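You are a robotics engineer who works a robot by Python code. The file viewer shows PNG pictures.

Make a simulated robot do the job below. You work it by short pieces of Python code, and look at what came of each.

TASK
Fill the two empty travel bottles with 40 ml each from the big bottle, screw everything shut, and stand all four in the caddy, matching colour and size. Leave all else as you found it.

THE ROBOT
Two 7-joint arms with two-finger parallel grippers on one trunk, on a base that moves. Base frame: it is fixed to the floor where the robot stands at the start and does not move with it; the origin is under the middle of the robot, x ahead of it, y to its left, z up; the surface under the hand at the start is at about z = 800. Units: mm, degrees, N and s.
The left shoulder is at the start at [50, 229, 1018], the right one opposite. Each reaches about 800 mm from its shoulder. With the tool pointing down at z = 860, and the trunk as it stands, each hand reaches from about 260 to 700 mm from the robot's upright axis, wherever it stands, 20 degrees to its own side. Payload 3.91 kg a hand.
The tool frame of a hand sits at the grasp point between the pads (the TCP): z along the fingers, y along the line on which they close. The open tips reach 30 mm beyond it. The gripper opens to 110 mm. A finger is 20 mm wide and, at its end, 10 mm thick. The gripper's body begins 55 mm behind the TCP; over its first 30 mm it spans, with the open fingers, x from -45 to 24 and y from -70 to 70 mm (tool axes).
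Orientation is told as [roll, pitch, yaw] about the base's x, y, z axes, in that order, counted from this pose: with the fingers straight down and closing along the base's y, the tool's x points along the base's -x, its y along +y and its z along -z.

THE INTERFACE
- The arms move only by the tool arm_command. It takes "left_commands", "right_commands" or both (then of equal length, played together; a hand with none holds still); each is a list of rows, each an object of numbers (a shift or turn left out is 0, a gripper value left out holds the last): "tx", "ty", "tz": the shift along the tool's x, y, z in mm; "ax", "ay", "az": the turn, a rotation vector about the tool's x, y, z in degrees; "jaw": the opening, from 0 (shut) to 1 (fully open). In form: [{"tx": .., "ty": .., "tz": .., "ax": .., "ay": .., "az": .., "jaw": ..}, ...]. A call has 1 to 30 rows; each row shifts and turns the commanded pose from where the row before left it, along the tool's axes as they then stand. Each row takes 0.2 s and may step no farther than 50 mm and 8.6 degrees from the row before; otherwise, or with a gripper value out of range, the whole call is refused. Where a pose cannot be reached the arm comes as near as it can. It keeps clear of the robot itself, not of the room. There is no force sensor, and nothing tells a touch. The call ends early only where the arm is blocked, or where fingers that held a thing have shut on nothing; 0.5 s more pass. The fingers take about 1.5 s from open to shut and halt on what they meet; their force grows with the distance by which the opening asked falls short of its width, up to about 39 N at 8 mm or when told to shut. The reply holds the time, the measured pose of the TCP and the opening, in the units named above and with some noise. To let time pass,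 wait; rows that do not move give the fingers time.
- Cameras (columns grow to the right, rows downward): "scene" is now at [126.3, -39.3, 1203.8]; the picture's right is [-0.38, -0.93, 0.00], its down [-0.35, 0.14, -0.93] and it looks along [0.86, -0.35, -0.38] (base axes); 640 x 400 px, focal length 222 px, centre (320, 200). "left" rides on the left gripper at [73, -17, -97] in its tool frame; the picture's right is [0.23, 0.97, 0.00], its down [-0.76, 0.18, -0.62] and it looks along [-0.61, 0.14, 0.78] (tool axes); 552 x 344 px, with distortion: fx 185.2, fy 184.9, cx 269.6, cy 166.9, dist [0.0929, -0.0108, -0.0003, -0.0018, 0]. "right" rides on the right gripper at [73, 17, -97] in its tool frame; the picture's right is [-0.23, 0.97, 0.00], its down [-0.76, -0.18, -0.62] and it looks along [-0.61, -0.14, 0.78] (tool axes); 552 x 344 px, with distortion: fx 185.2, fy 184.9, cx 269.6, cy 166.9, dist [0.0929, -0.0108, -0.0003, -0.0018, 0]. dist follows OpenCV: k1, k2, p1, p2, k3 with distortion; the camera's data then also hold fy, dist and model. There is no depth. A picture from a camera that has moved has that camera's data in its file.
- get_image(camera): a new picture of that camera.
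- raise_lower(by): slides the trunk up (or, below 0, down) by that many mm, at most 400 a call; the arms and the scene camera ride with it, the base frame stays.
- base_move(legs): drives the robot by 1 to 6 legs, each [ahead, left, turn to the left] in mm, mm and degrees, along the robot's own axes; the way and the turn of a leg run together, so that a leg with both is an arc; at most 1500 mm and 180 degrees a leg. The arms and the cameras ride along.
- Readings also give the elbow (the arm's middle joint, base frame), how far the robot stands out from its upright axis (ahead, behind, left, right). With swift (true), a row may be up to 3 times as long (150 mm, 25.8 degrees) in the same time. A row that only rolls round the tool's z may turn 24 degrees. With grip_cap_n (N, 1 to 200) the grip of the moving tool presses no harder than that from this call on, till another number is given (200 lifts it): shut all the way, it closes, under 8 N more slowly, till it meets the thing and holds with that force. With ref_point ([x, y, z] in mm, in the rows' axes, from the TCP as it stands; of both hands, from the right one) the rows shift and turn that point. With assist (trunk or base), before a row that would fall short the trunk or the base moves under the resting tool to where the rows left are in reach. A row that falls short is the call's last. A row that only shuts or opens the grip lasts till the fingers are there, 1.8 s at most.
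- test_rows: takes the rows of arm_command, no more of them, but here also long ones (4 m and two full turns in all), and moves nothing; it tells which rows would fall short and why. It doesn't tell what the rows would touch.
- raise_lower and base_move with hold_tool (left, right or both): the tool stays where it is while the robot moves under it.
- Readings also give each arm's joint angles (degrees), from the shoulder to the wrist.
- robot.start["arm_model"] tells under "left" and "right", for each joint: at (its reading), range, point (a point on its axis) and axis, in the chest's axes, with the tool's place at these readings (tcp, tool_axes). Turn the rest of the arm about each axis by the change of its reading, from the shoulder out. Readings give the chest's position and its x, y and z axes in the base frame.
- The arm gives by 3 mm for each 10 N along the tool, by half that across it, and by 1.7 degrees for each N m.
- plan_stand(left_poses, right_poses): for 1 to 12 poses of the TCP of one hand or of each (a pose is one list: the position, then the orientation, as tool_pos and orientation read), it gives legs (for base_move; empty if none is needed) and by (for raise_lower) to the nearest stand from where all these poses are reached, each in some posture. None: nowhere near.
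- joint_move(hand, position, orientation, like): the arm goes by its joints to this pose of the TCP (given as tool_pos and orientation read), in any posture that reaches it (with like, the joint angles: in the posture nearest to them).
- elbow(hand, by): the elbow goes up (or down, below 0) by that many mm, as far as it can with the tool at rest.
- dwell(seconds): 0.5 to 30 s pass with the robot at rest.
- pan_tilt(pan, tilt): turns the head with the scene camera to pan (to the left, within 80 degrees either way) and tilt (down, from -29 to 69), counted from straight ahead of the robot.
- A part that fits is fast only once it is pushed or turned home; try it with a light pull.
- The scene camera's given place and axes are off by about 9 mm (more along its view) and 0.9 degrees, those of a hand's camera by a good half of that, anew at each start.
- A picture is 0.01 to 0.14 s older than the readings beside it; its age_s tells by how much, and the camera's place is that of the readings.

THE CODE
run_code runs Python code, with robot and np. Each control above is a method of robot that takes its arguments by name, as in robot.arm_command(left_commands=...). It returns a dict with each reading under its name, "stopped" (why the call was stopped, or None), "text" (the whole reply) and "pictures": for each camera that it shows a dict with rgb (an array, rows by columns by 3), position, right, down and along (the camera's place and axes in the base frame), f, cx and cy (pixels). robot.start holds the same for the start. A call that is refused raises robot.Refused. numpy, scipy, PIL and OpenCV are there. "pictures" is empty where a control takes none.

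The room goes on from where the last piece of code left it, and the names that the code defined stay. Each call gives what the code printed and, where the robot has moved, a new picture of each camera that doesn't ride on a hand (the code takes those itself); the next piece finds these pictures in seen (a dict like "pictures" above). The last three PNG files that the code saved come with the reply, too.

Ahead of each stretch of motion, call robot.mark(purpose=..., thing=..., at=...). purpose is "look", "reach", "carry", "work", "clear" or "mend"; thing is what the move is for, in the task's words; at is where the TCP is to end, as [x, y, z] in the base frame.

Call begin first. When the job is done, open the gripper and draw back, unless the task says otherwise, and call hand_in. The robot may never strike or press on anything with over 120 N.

Request:
begin()

```text
The code runs in /workdir/runs/start0.
t: 0.0
left_tool_pos: [447.8, 25.6, 1102.5]
left_orientation: [0.1, 0.1, 0.1]
left_finger_gap: 109.8
left_joint angles: [116.3, 10.5, -76.2, 69.7, 109.8, -115.2, 66.8]
left_elbow: [322.9, 266.8, 1156.6]
right_tool_pos: [322.5, -355.3, 1032.0]
right_orientation: [0.0, 0.0, -0.1]
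right_finger_gap: 110.2
right_joint angles: [3.4, 119.9, 19.3, 114.5, 126.8, -95.9, 30.8]
right_elbow: [59.1, -493.5, 1179.9]
trunk travel left (down, up): [-238.0, 265.0]
robot x, y, heading: [0.3, -1.0, -0.2]
stands out: [493.0, 295.0, 335.0, 568.0]
chest position: [-0.9, 0.4, 1016.9]
chest axes: [[1.0, 0.0, 0.0], [0.0, 1.0, 0.0], [0.0, 0.0, 1.0]]
head pan, tilt: [-22.1, 22.3]
at 0 s; pictures: scene
```

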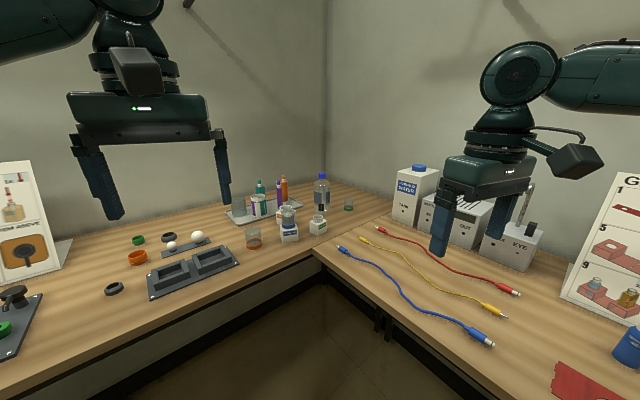

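```python
from PIL import Image
import cv2, json
print({k:(v if k not in('pictures',) else list(v.keys())) for k,v in robot.start.items()})
def grab(cam, name=None, scale=2):
    r=robot.get_image(camera=cam)
    p=r['pictures'][cam]
    im=Image.fromarray(p['rgb'])
    if name:
        im.resize((im.width*scale,im.height*scale),Image.LANCZOS).save(name)
    return p
ps=grab('scene','s.png',3); pl=grab('left','l.png'); pr=grab('right','r.png')
print({k:v for k,v in pl.items() if k!='rgb'})
print({k:v for k,v in ps.items() if k!='rgb'})
```

```text
{'stopped': None, 'text': 't: 0.0\nleft_tool_pos: [447.8, 25.6, 1102.5]\nleft_orientation: [0.1, 0.1, 0.1]\nleft_finger_gap: 109.8\nleft_joint angles: [116.3, 10.5, -76.2, 69.7, 109.8, -115.2, 66.8]\nleft_elbow: [322.9, 266.8, 1156.6]\nright_tool_pos: [322.5, -355.3, 1032.0]\nright_orientation: [0.0, 0.0, -0.1]\nright_finger_gap: 110.2\nright_joint angles: [3.4, 119.9, 19.3, 114.5, 126.8, -95.9, 30.8]\nright_elbow: [59.1, -493.5, 1179.9]\ntrunk travel left (down, up): [-238.0, 265.0]\nrobot x, y, heading: [0.3, -1.0, -0.2]\nstands out: [493.0, 295.0, 335.0, 568.0]\nchest position: [-0.9, 0.4, 1016.9]\nchest axes: [[1.0, 0.0, 0.0], [0.0, 1.0, 0.0], [0.0, 0.0, 1.0]]\nhead pan, tilt: [-22.1, 22.3]', 't': 0.0, 'left_tool_pos': [447.8, 25.6, 1102.5], 'left_orientation': [0.1, 0.1, 0.1], 'left_finger_gap': 109.8, 'left_joint angles': [116.3, 10.5, -76.2, 69.7, 109.8, -115.2, 66.8], 'left_elbow': [322.9, 266.8, 1156.6], 'right_tool_pos': [322.5, -355.3, 1032.0], 'right_orientation': [0.0, 0.0, -0.1], 'right_finger_gap': 110.2, 'right_joint angles': [3.4, 119.9, 19.3, 114.5, 126.8, -95.9, 30.8], 'right_elbow': [59.1, -493.5, 1179.9], 'trunk travel left (down, up)': [-238.0, 265.0], 'robot x, y, heading': [0.3, -1.0, -0.2], 'stands out':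 [493.0, 295.0, 335.0, 568.0], 'chest position': [-0.9, 0.4, 1016.9], 'chest axes': [[1.0, 0.0, 0.0], [0.0, 1.0, 0.0], [0.0, 0.0, 1.0]], 'head pan, tilt': [-22.1, 22.3], 'pictures': ['scene', 'right', 'left'], 'arm_model': {'left': {'at': [116.26, 10.52, -76.21, 69.67, 109.8, -115.17, 66.83], 'range': [[-66.0, 170.0], [-23.0, 147.0], [-147.0, 147.0], [2.0, 144.0], [-164.0, 164.0], [-115.0, 115.0], [-172.0, 172.0]], 'point': [[50.0, 164.6, 0.0], [50.0, 229.0, 0.0], [132.0, 246.0, 40.5], [324.4, 266.5, 140.7], [374.8, 196.7, 187.7], [447.5, 27.0, 274.4], [447.5, 27.0, 219.4]], 'axis': [[0.0, -1.0, 0.0], [-0.4425, 0.0, 0.8968], [-0.8817, -0.1826, -0.4351], [0.4688, -0.2343, -0.8517], [-0.3567, 0.8319, -0.4252], [-0.9191, -0.3939, 0.0002], [0.0003, 0.0, 1.0]], 'slides': [False, False, False, False, False, False, False], 'tcp': [447.5, 27.0, 84.4], 'tool_axes': [[-1.0, -0.0005, 0.0003], [-0.0005, 1.0, 0.0], [-0.0003, 0.0, -1.0]]}, 'right': {'at': [3.38, 119.95, 19.27, 114.52, 126.76, -95.94, 30.78], 'range': [[-66.0, 170.0], [-23.0, 147.0], [-147.0, 147.0], [2.0, 144.0], [-164.0, 164.0], [-115.0, 115.0], [-172.0, 172.0]], 'point': [[50.0, -164.6, 0.0], [50.0, -229.0, 0.0], [47.3, -309.6, 46.3], [59.4, -494.3, 161.3], [148.5, -459.8, 183.2], [322.8, -355.9, 204.3], [322.8, -355.9, 149.3]], 'axis': [[0.0, -1.0, 0.0], [-0.9983, 0.0, -0.059], [-0.0294, -0.8665, 0.4983], [-0.3777, 0.4712, 0.797], [0.8542, 0.5095, 0.1036], [0.5123, -0.8588, -0.0003], [-0.0001, 0.0003, -1.0]], 'slides': [False, False, False, False, False, False, False], 'tcp': [322.8, -355.8, 14.3], 'tool_axes': [[-1.0, -0.0007, 0.0001], [-0.0007, 1.0, 0.0003], [-0.0001, 0.0003, -1.0]]}}}
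{'position': array([ 374.8,    9.6, 1200. ]), 'right': array([-2.262e-01,  9.740e-01, -3.000e-04]), 'down': array([0.7607, 0.1768, 0.6246]), 'along': array([ 0.6084,  0.1411, -0.781 ]), 'f': 185.2, 'cx': 269.6, 'cy': 166.9, 'fy': 184.9, 'dist': array([ 0.0929, -0.0108, -0.0003, -0.0018,  0.    ]), 'model': 'radial', 'age_s': 0.037}
{'position': array([ 126.3,  -39.3, 1203.8]), 'right': array([-0.3757, -0.9267,  0.    ]), 'down': array([-0.3519,  0.1427, -0.9251]), 'along': array([ 0.8573, -0.3476, -0.3797]), 'f': 222.3, 'cx': 320.0, 'cy': 200.0, 'age_s': 0.035}
at 0 s; pictures: s.png, l.png, r.png
```

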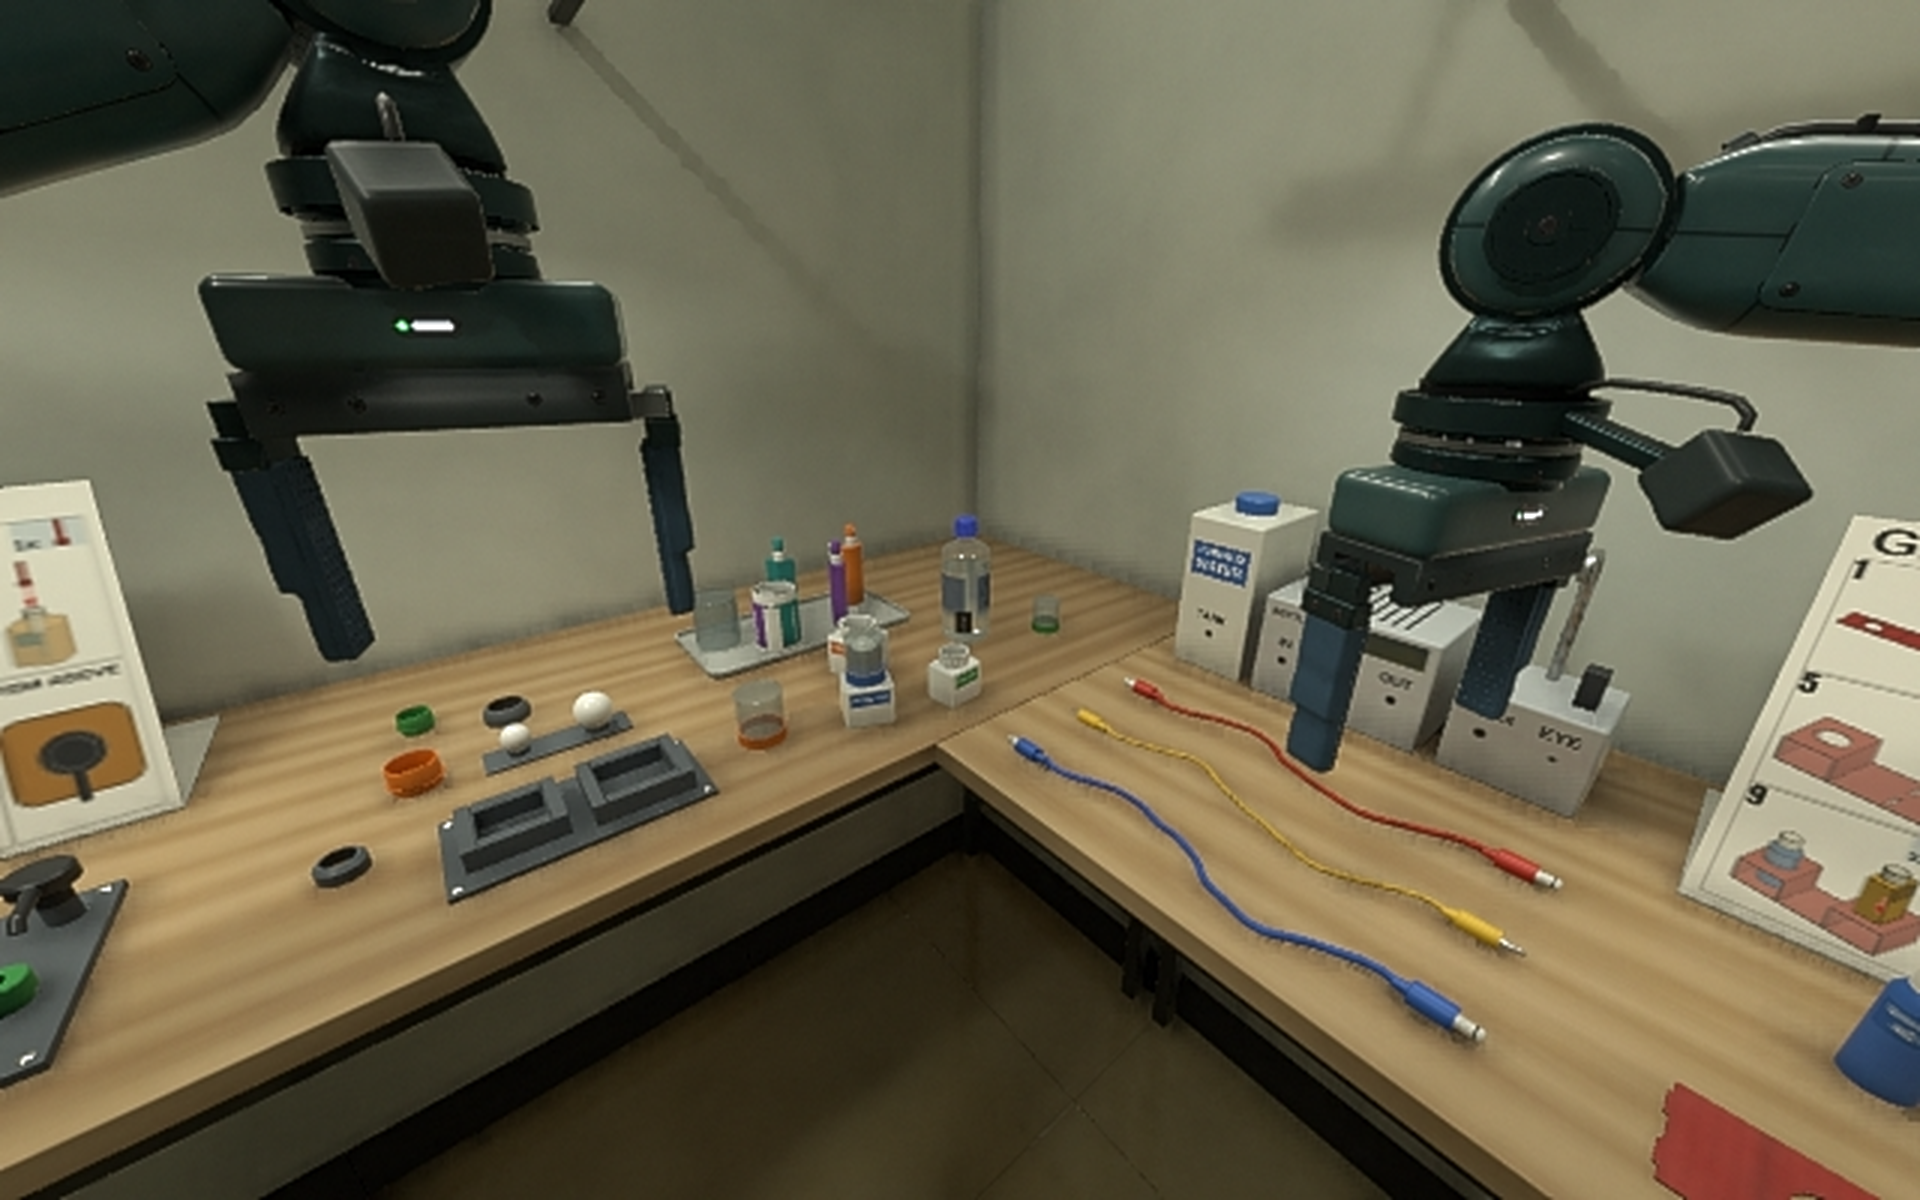

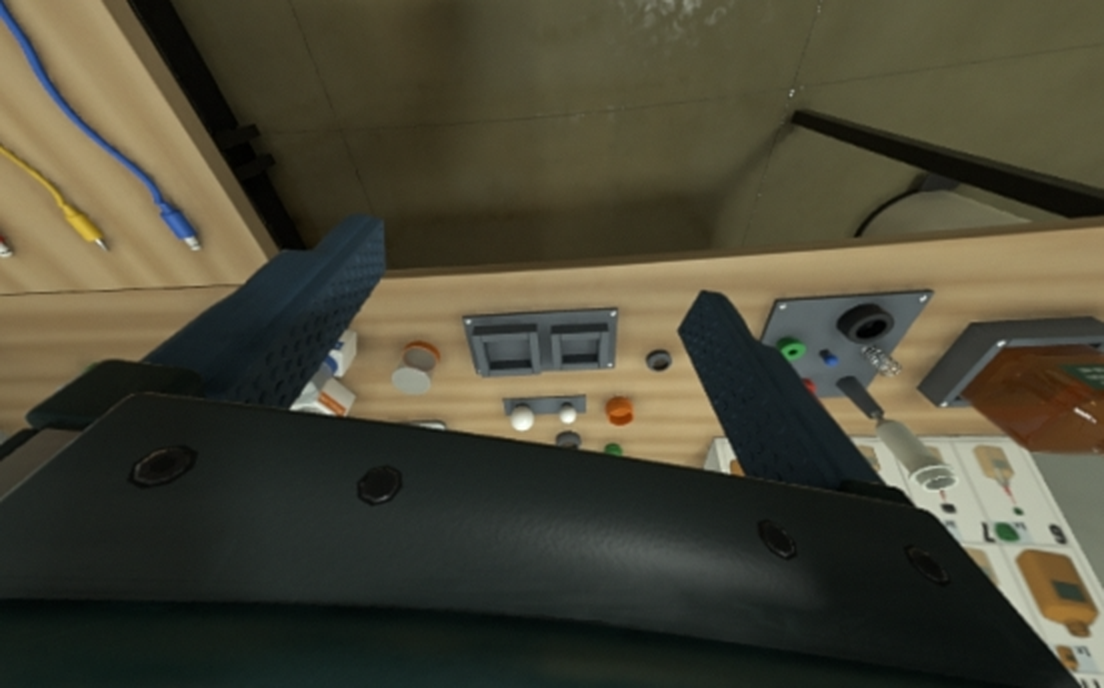

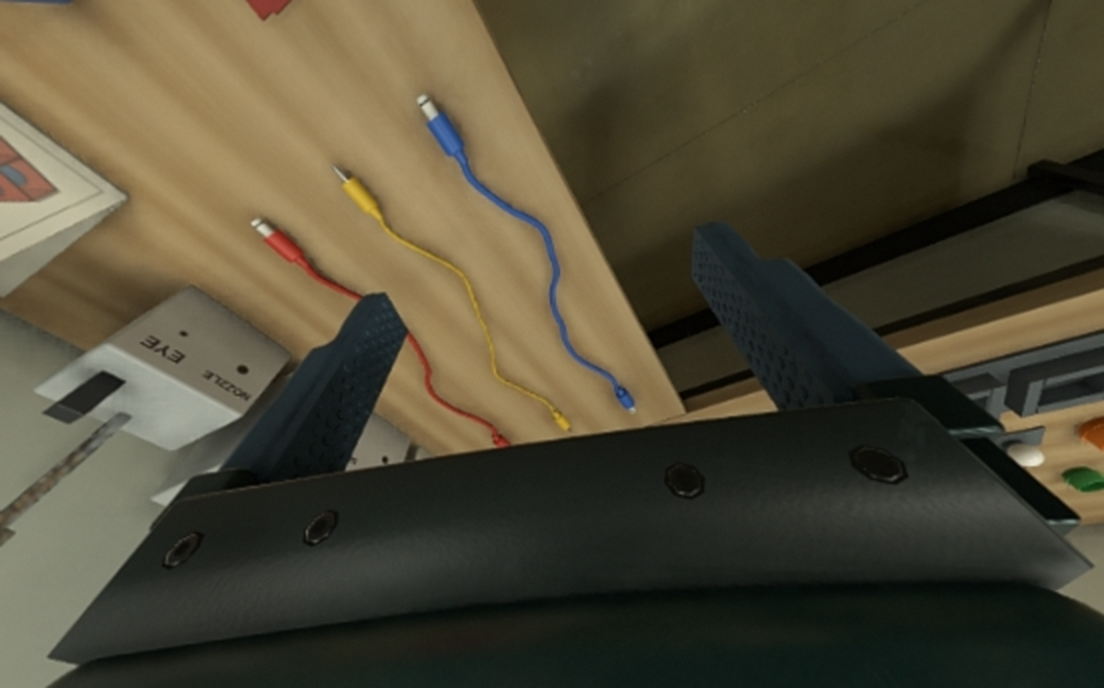

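```python
def crop(p, box, name, scale=6):
    im=Image.fromarray(p['rgb']).crop(box)
    im.resize((im.width*scale,im.height*scale),Image.BICUBIC).save(name)
crop(ps,(200,160,380,270),'c.png',8)
robot.mark(purpose='look',thing='travel bottles, big bottle and caddy',at=[447.8,25.6,1102.5])
r=robot.pan_tilt(pan=60,tilt=25)
pL=grab('scene','sl.png',3)
r=robot.pan_tilt(pan=-80,tilt=25)
pR=grab('scene','sr.png',3)
```

```text
at 5 s; pictures: scene, c.png, sl.png, sr.png
```

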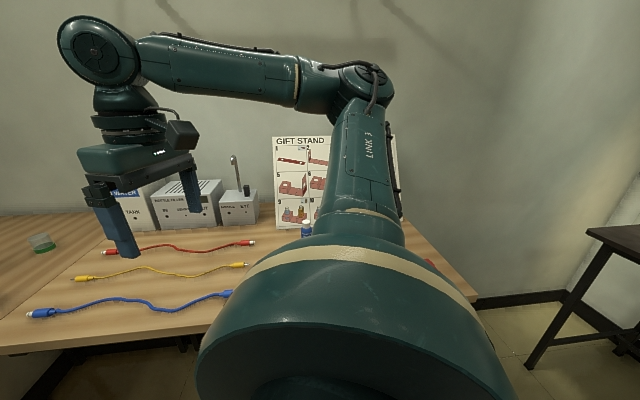

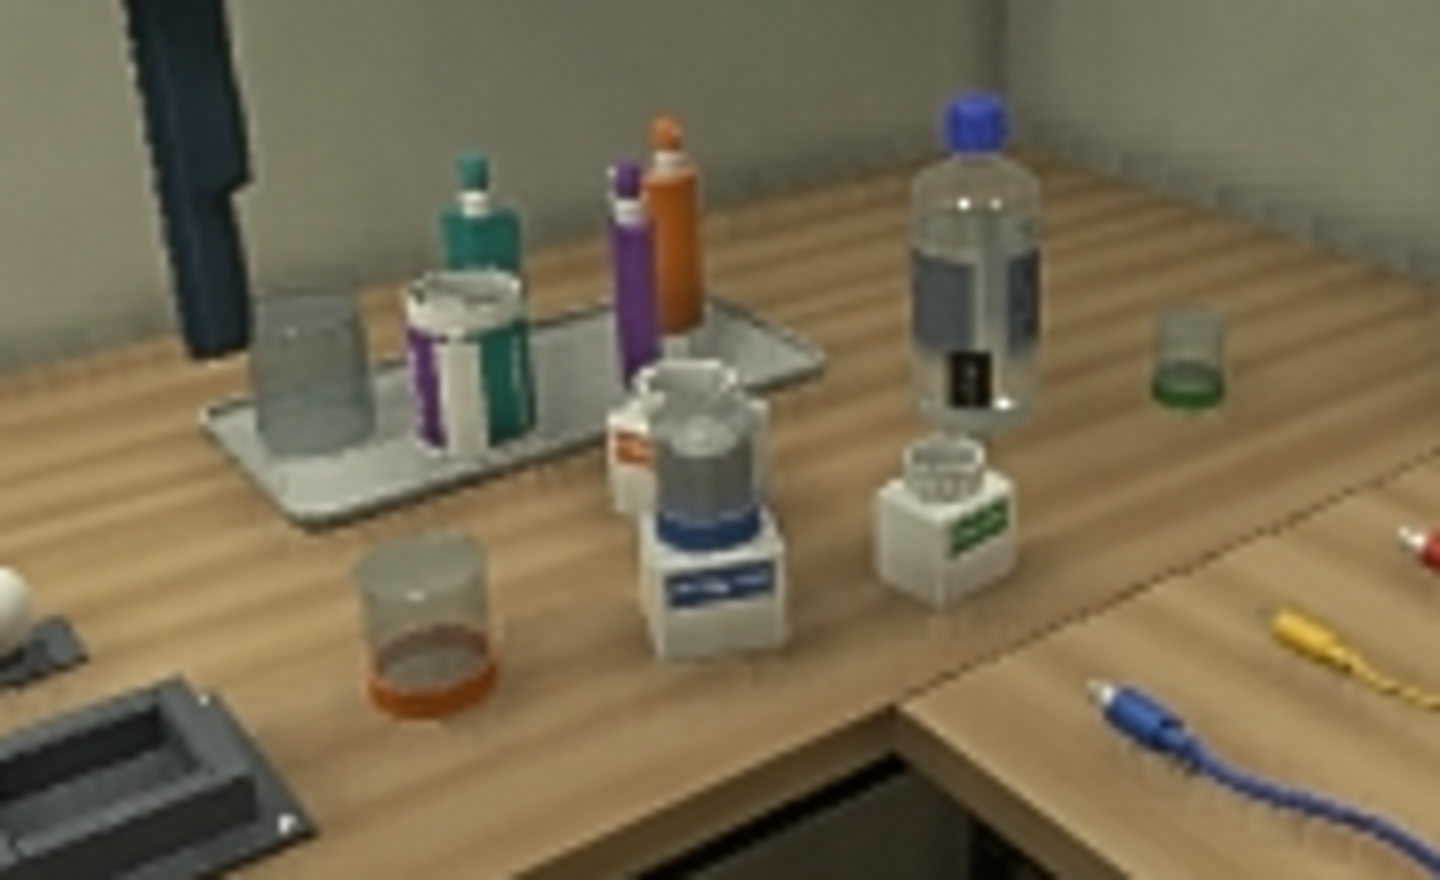

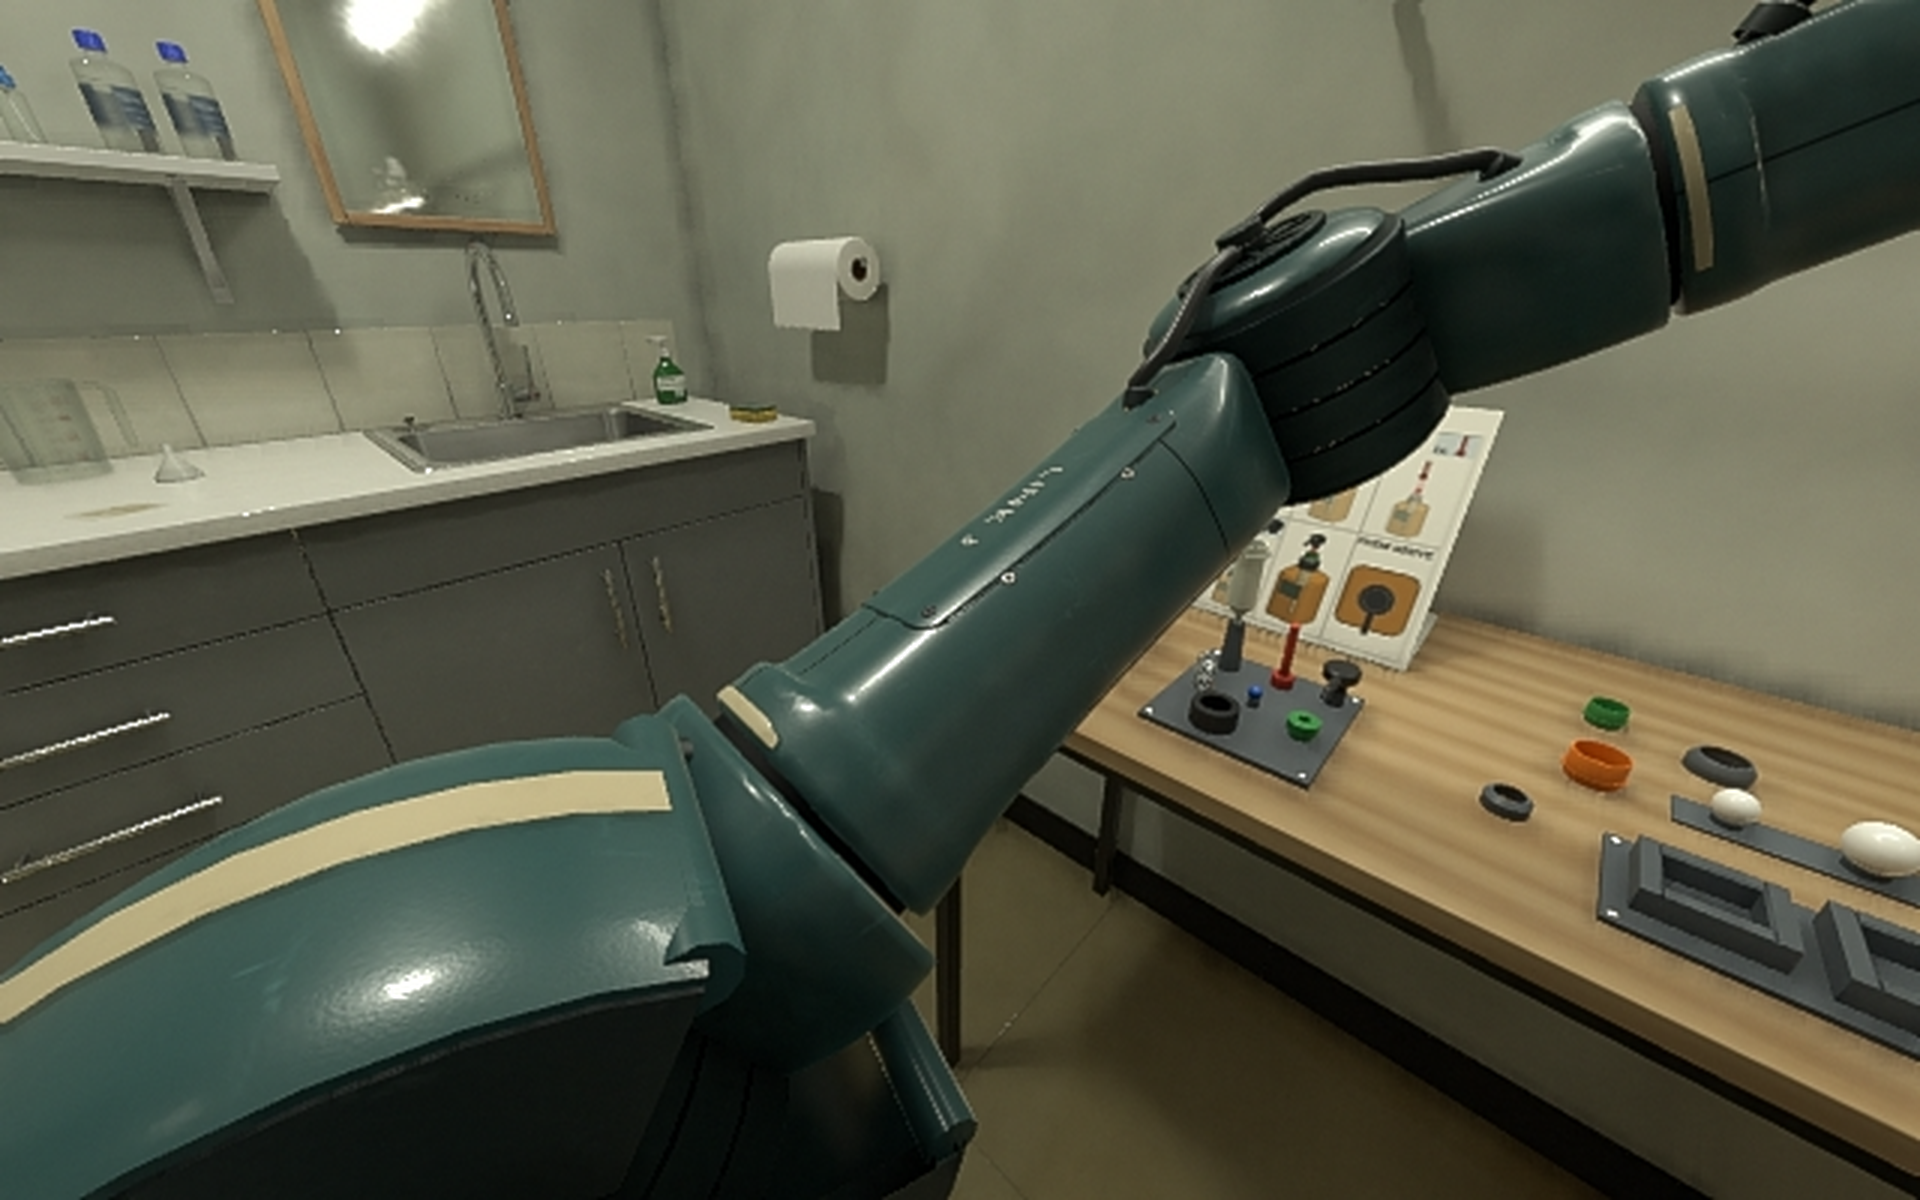

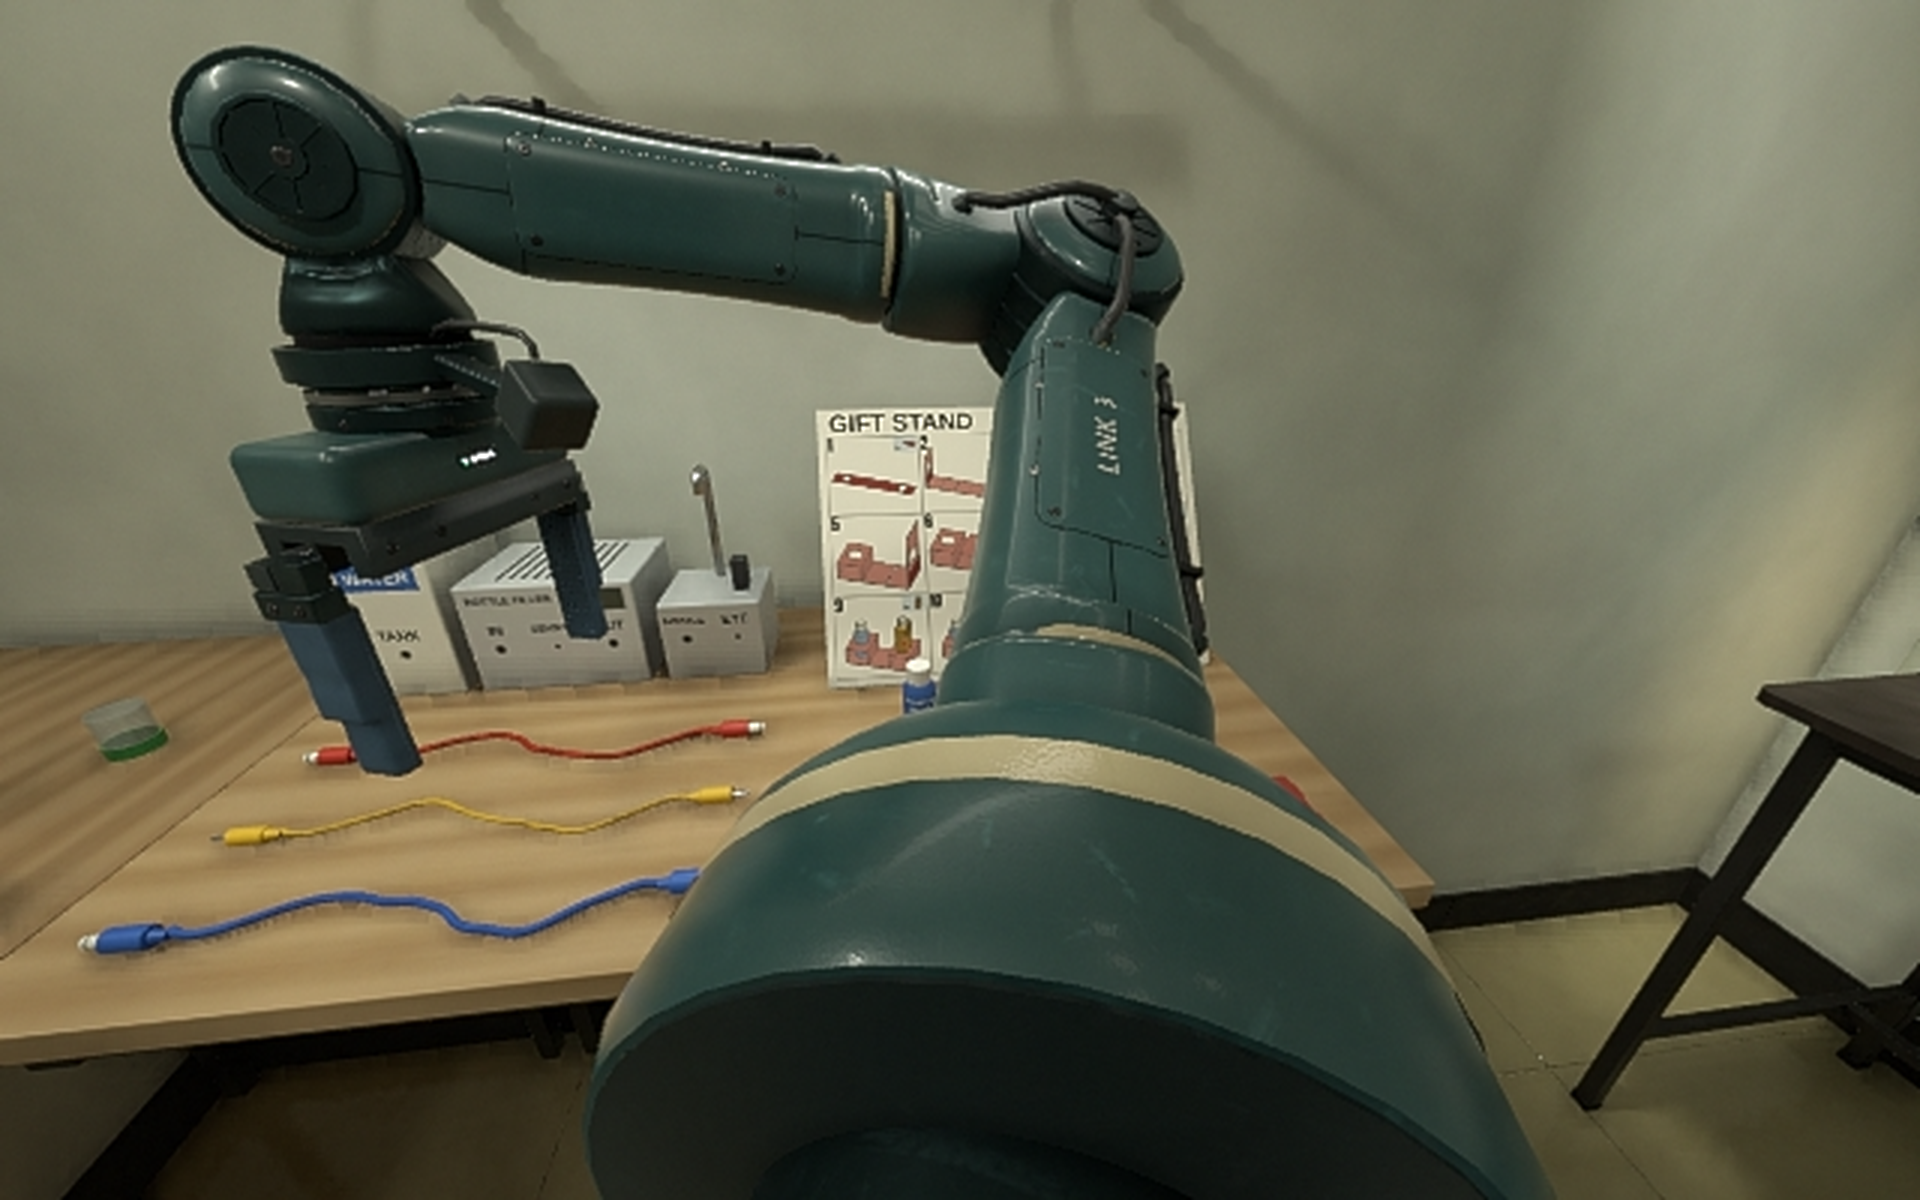

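```python
def ray(p,u,v):
    if 'dist' in p:
        K=np.array([[p['f'],0,p['cx']],[0,p['fy'],p['cy']],[0,0,1]])
        x,y=cv2.undistortPointsIter(np.array([[[u,v]]],float),K,np.array(p['dist']),None,None,(3,100,1e-9))[0,0]
    else:
        x=(u-p['cx'])/p['f']; y=(v-p['cy'])/p['f']
    d=np.array(p['along'])+x*np.array(p['right'])+y*np.array(p['down'])
    return np.array(p['position'],float),d/np.linalg.norm(d)
def onz(p,u,v,z):
    o,d=ray(p,u,v); return o+d*(z-o[2])/d[2]
def proj(p,P):
    P=np.atleast_2d(np.array(P,float))-p['position']
    c=np.c_[P@p['right'],P@p['down'],P@p['along']]
    if 'dist' in p:
        K=np.array([[p['f'],0,p['cx']],[0,p['fy'],p['cy']],[0,0,1]])
        return cv2.projectPoints(c,np.zeros(3),np.zeros(3),K,np.array(p['dist']))[0][:,0]
    return np.c_[p['cx']+p['f']*c[:,0]/c[:,2],p['cy']+p['f']*c[:,1]/c[:,2]]
np.set_printoptions(precision=1,suppress=True)
print('dark leg',onz(pR,1587/3,1105/3,0),'corner',onz(pR,1760/3,688/3,800),'room corner',onz(pR,1690/3,905/3,0))
print('right bench',onz(pR,1435/3,883/3,800),onz(pR,0,1035/3,800),onz(pR,630/3,972/3,800))
print('front bench',onz(ps,937/3,745/3,800),onz(ps,0,1165/3,800), onz(pL,1075/3,730/3,800))
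print('board',onz(pR,830/3,685/3,800),onz(pL,1408/3,668/3,800))
print('counter',onz(pL,815/3,423/3,900),onz(pL,0,555/3,900))
```

```text
dark leg [-841.8 -901.7    0. ] corner [-709.9 -870.1  800. ] room corner [-1315.5 -1378.5     0. ]
right bench [-235.8 -516.2  800. ] [ 647.7 -246.5  800. ] [ 306.9 -347.7  800. ]
front bench [ 678.1 -237.2  800. ] [508.1 345.  800. ] [454.9 505.  800. ]
board [ 299.6 -696.8  800. ] [864.8 405.5 800. ]
counter [ 607.6 1702.1  900. ] [-558.  1350.6  900. ]
at 5 s; pictures: none, as the robot has not moved
```

```python
def show(r):
    print(r['stopped']); print(r['text'])
robot.mark(purpose='look',thing='travel bottles, big bottle and caddy',at=[-480,-50,1102])
r=robot.base_move(legs=[[-50,100,0],[0,0,-163]])
show(r)
r=robot.pan_tilt(pan=0,tilt=25)
p1=grab('scene','s.png',3)
```

```text
None
t: 12.7
left_tool_pos: [-471.5, -49.7, 1102.1]
left_orientation: [0.0, 0.0, -164.0]
left_finger_gap: 109.8
left_joint angles: [116.3, 10.5, -76.2, 69.7, 109.8, -115.2, 66.8]
left_elbow: [-288.8, -248.1, 1158.1]
right_tool_pos: [-457.6, 353.2, 1031.7]
right_orientation: [0.0, 0.0, -164.0]
right_finger_gap: 110.2
right_joint angles: [3.4, 119.9, 19.3, 114.5, 126.8, -95.9, 30.8]
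right_elbow: [-241.6, 559.9, 1178.5]
trunk travel left (down, up): [-238.0, 265.0]
robot x, y, heading: [-46.0, 102.4, -163.9]
stands out: [492.0, 295.0, 335.0, 568.0]
chest position: [-49.2, 98.8, 1018.3]
chest axes: [[-0.9613, -0.2754, 0.0], [0.2754, -0.9613, 0.0001], [0.0, 0.0001, 1.0]]
head pan, tilt: [-79.9, 25.1]
at 15 s; pictures: scene, s.png
```

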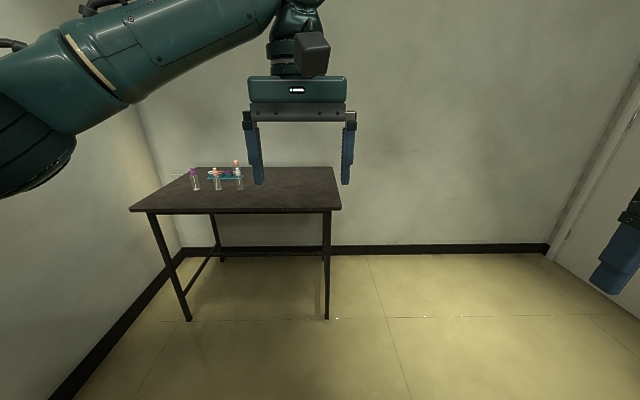

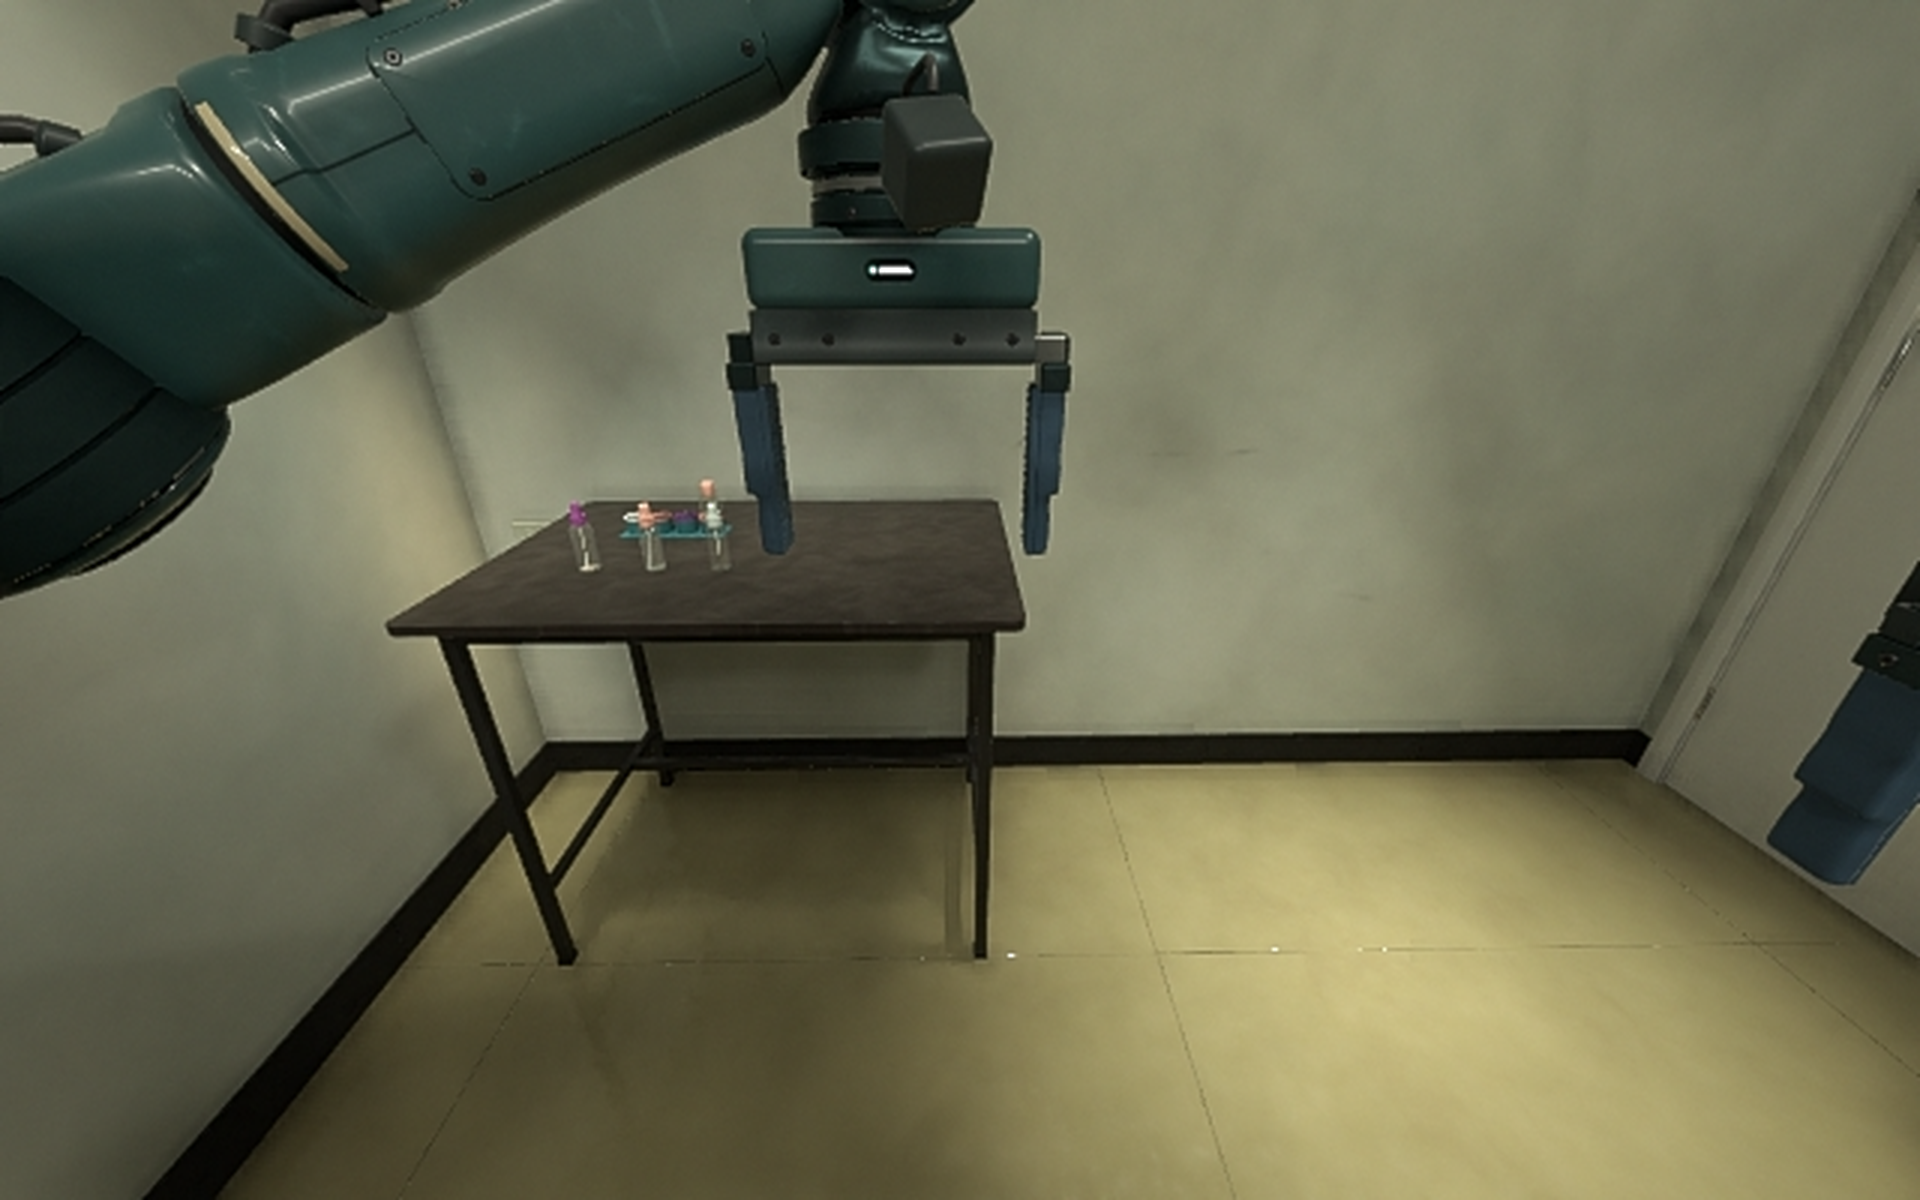

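```python
def avg(cam,n=8):
    L=[robot.get_image(camera=cam)['pictures'][cam] for i in range(n)]
    p=dict(L[-1]); p['rgbf']=np.mean([q['rgb'].astype(float) for q in L],0); p['rgb']=p['rgbf'].round().astype(np.uint8)
    for k in ('position','right','down','along'): p[k]=np.mean([q[k] for q in L],0)
    return p
p1=avg('scene')
crop(p1,(170,140,290,215),'c.png',12)
print('legs',onz(p1,567/3,963/3,0),onz(p1,980/3,957/3,0),onz(p1,667/3,785/3,0))
for z in (750,800,850):
    print(z,[onz(p1,u/3,v/3,z) for u,v in[(387,623),(1025,618),(998,500),(590,502)]])
print('wall',onz(p1,555/3,772/3,0),onz(p1,215/3,1199/3,0),onz(p1,1635/3,760/3,0))
pl=grab('left','l.png'); pr=grab('right','r.png')
```

```text
legs [-812.3 -920.9    0. ] [-1048.5  -146.      0. ] [-1306.2 -1072.8     0. ]
750 [array([-787.4, -993.4,  750. ]), array([-1064.1,   -90.3,   750. ]), array([-1651.9,  -268.4,   750. ]), array([-1375.6, -1171.5,   750. ])]
800 [array([-719.4, -875.6,  800. ]), array([-965.3,  -73.2,  800. ]), array([-1487.6,  -231.4,   800. ]), array([-1242.1, -1034. ,   800. ])]
850 [array([-651.4, -757.9,  850. ]), array([-866.5,  -56.1,  850. ]), array([-1323.3,  -194.5,   850. ]), array([-1108.6,  -896.4,   850. ])]
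wall [-1266.4 -1401.7     0. ] [ -366.8 -1117.3     0. ] [-2144.1  1466.3     0. ]
at 15 s; pictures: c.png, l.png, r.png
```

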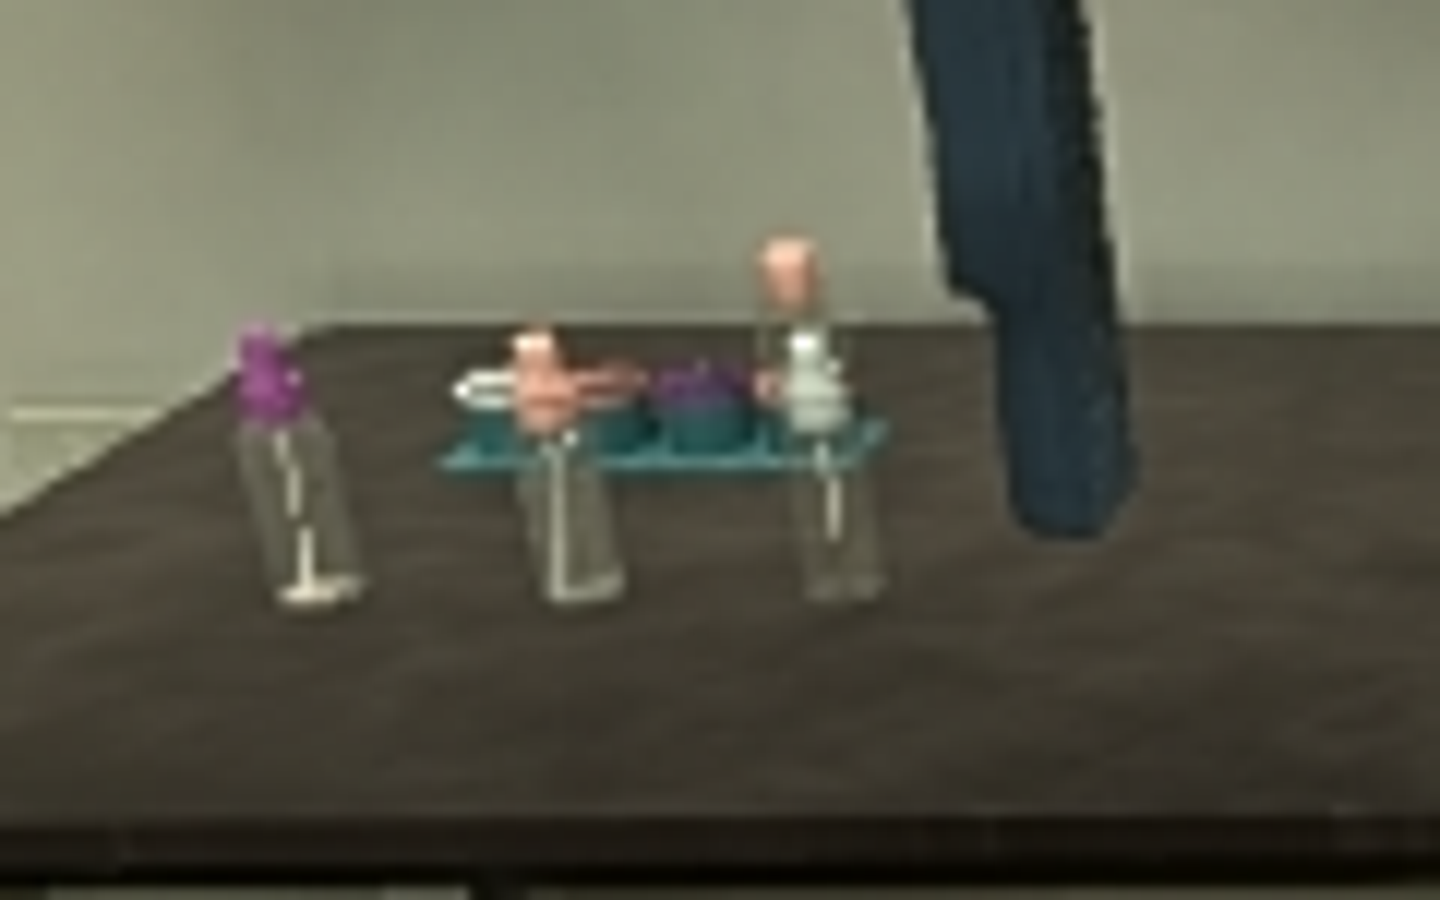

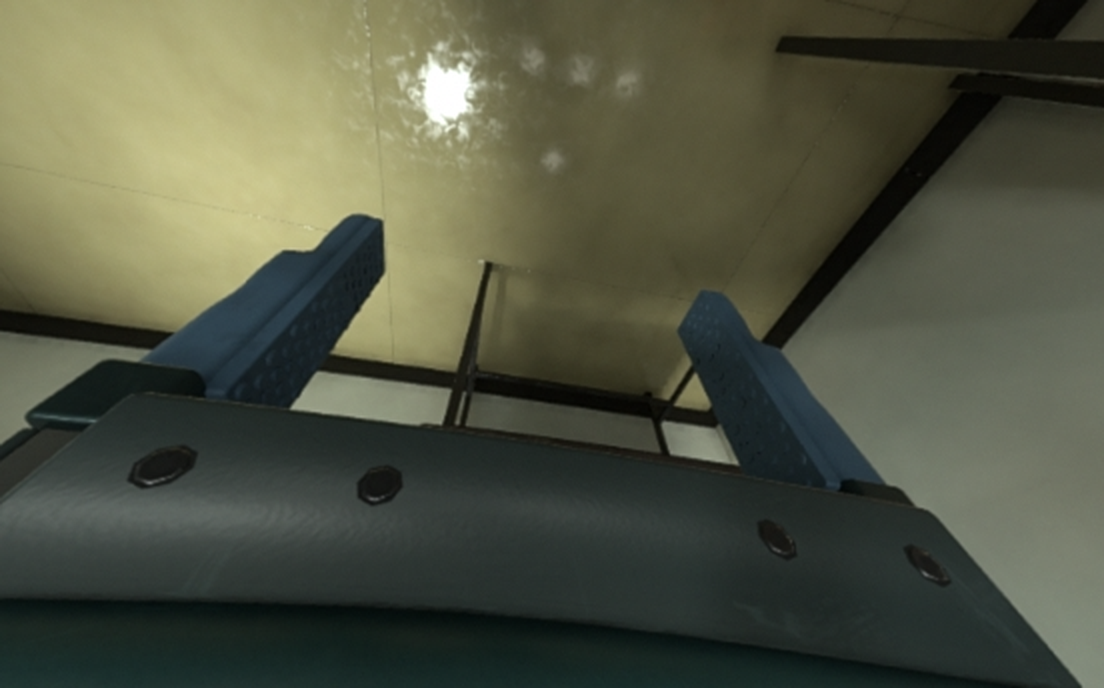

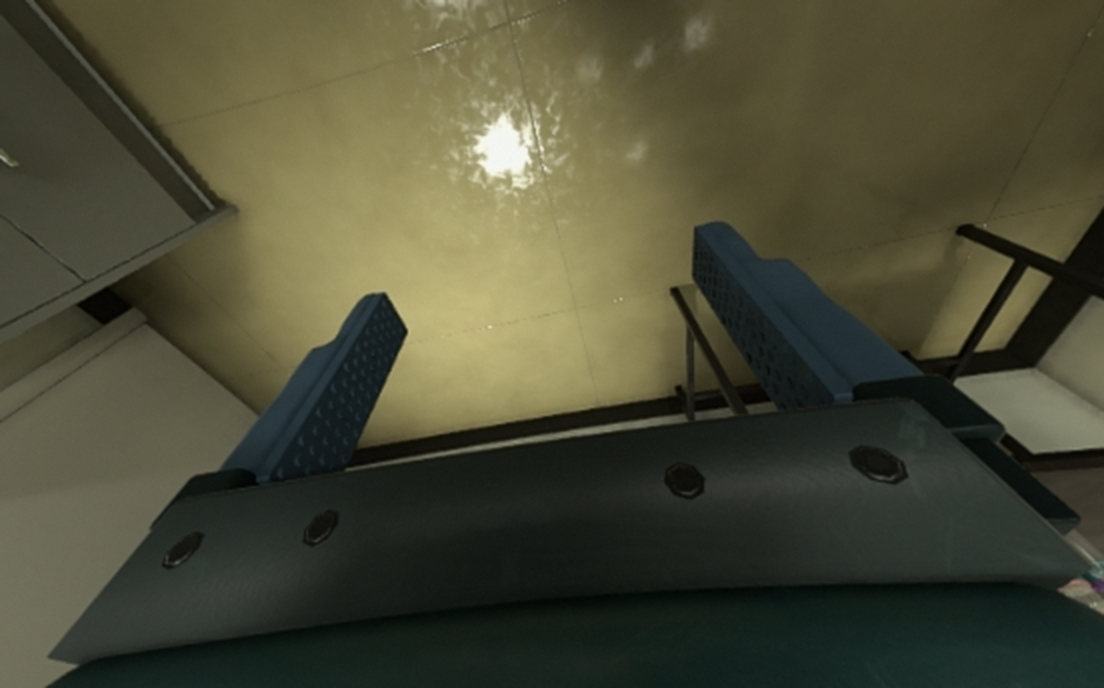

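```python
from scipy.spatial.transform import Rotation as Rot
H=-163.0
RT=Rot.from_euler('z',H,degrees=True).as_matrix()   # table frame -> base
def T(P): return np.array(P,float)@RT
def B(P): return np.array(P,float)@RT.T
for z in (740,760):
  print(z)
  for n,(u,v) in dict(purple=(320,592),peach=(585,590),white=(845,590),cadFL=(440,465),cadFR=(865,463),cadBR=(888,425)).items():
    print(n,T(onz(p1,170+u/12,140+v/12,z)))
  print([T(onz(p1,u/3,v/3,z)) for u,v in[(387,623),(1025,618),(998,500),(590,502)]])
print('legs',T(onz(p1,567/3,963/3,0)),T(onz(p1,980/3,957/3,0)),T(onz(p1,667/3,785/3,0)),'wall',T(onz(p1,555/3,772/3,0)))
print('robot',T([-46,102.4,0]),'bench corner',T([-235.8,-516.2,800]))
print('bench legs',T(onz(pl,780/2,45/2,0)),T(onz(pl,953/2,82/2,0)))
```

```text
740
purple [1278.3  537.6  740. ]
peach [1278.6  418.8  740. ]
white [1276.7  301.2  740. ]
cadFL [1448.6  559.   740. ]
cadFR [1448.1  343.4  740. ]
cadBR [1508.1  349.2  740. ]
[array([1063.3,  738.3,  740. ]), array([1063.9, -227.3,  740. ]), array([1691.7, -228.8,  740. ]), array([1691.5,  736.7,  740. ])]
760
purple [1229.1  509.3  760. ]
peach [1229.5  395.7  760. ]
white [1227.6  283.1  760. ]
cadFL [1392.1  529.8  760. ]
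cadFR [1391.5  323.5  760. ]
cadBR [1448.9  329.1  760. ]
[array([1023.5,  701.2,  760. ]), array([1024.1, -222.3,  760. ]), array([1624.6, -223.8,  760. ]), array([1624.4,  699.6,  760. ])]
legs [1046.   643.2    0. ] [1045.4 -166.9    0. ] [1562.8  644.     0. ] wall [1620.9  970.2    0. ]
robot [  14.1 -111.4    0. ] bench corner [376.4 424.7 800. ]
bench legs [320.1 481.8   0. ] [316.6 944.    0. ]
at 15 s; pictures: none, as the robot has not moved
```

```python
robot.mark(purpose='reach',thing='travel bottles',at=B([950,100,1102]).tolist())
r=robot.base_move(legs=[[480,190,1]])
show(r)
p2=avg('scene')
def save(p,name,scale=3):
    im=Image.fromarray(p['rgb']); im.resize((im.width*scale,im.height*scale),Image.BICUBIC).save(name)
save(p2,'s.png')
```

```text
None
t: 17.9
left_tool_pos: [-876.8, -377.3, 1102.5]
left_orientation: [0.0, 0.0, -162.9]
left_finger_gap: 109.8
left_joint angles: [116.3, 10.5, -76.2, 69.7, 109.8, -115.2, 66.8]
left_elbow: [-689.7, -570.6, 1161.6]
right_tool_pos: [-869.2, 25.8, 1032.1]
right_orientation: [0.0, 0.0, -162.9]
right_finger_gap: 110.2
right_joint angles: [3.4, 120.0, 19.3, 114.5, 126.8, -95.9, 30.8]
right_elbow: [-658.3, 235.5, 1182.3]
trunk travel left (down, up): [-238.0, 265.0]
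robot x, y, heading: [-457.8, -216.6, -162.7]
stands out: [493.0, 295.0, 335.0, 568.0]
chest position: [-456.5, -219.7, 1017.9]
chest axes: [[-0.956, -0.2935, -0.0002], [0.2935, -0.956, 0.0], [-0.0002, 0.0, 1.0]]
head pan, tilt: [0.0, 25.1]
at 18 s; pictures: scene, s.png
```

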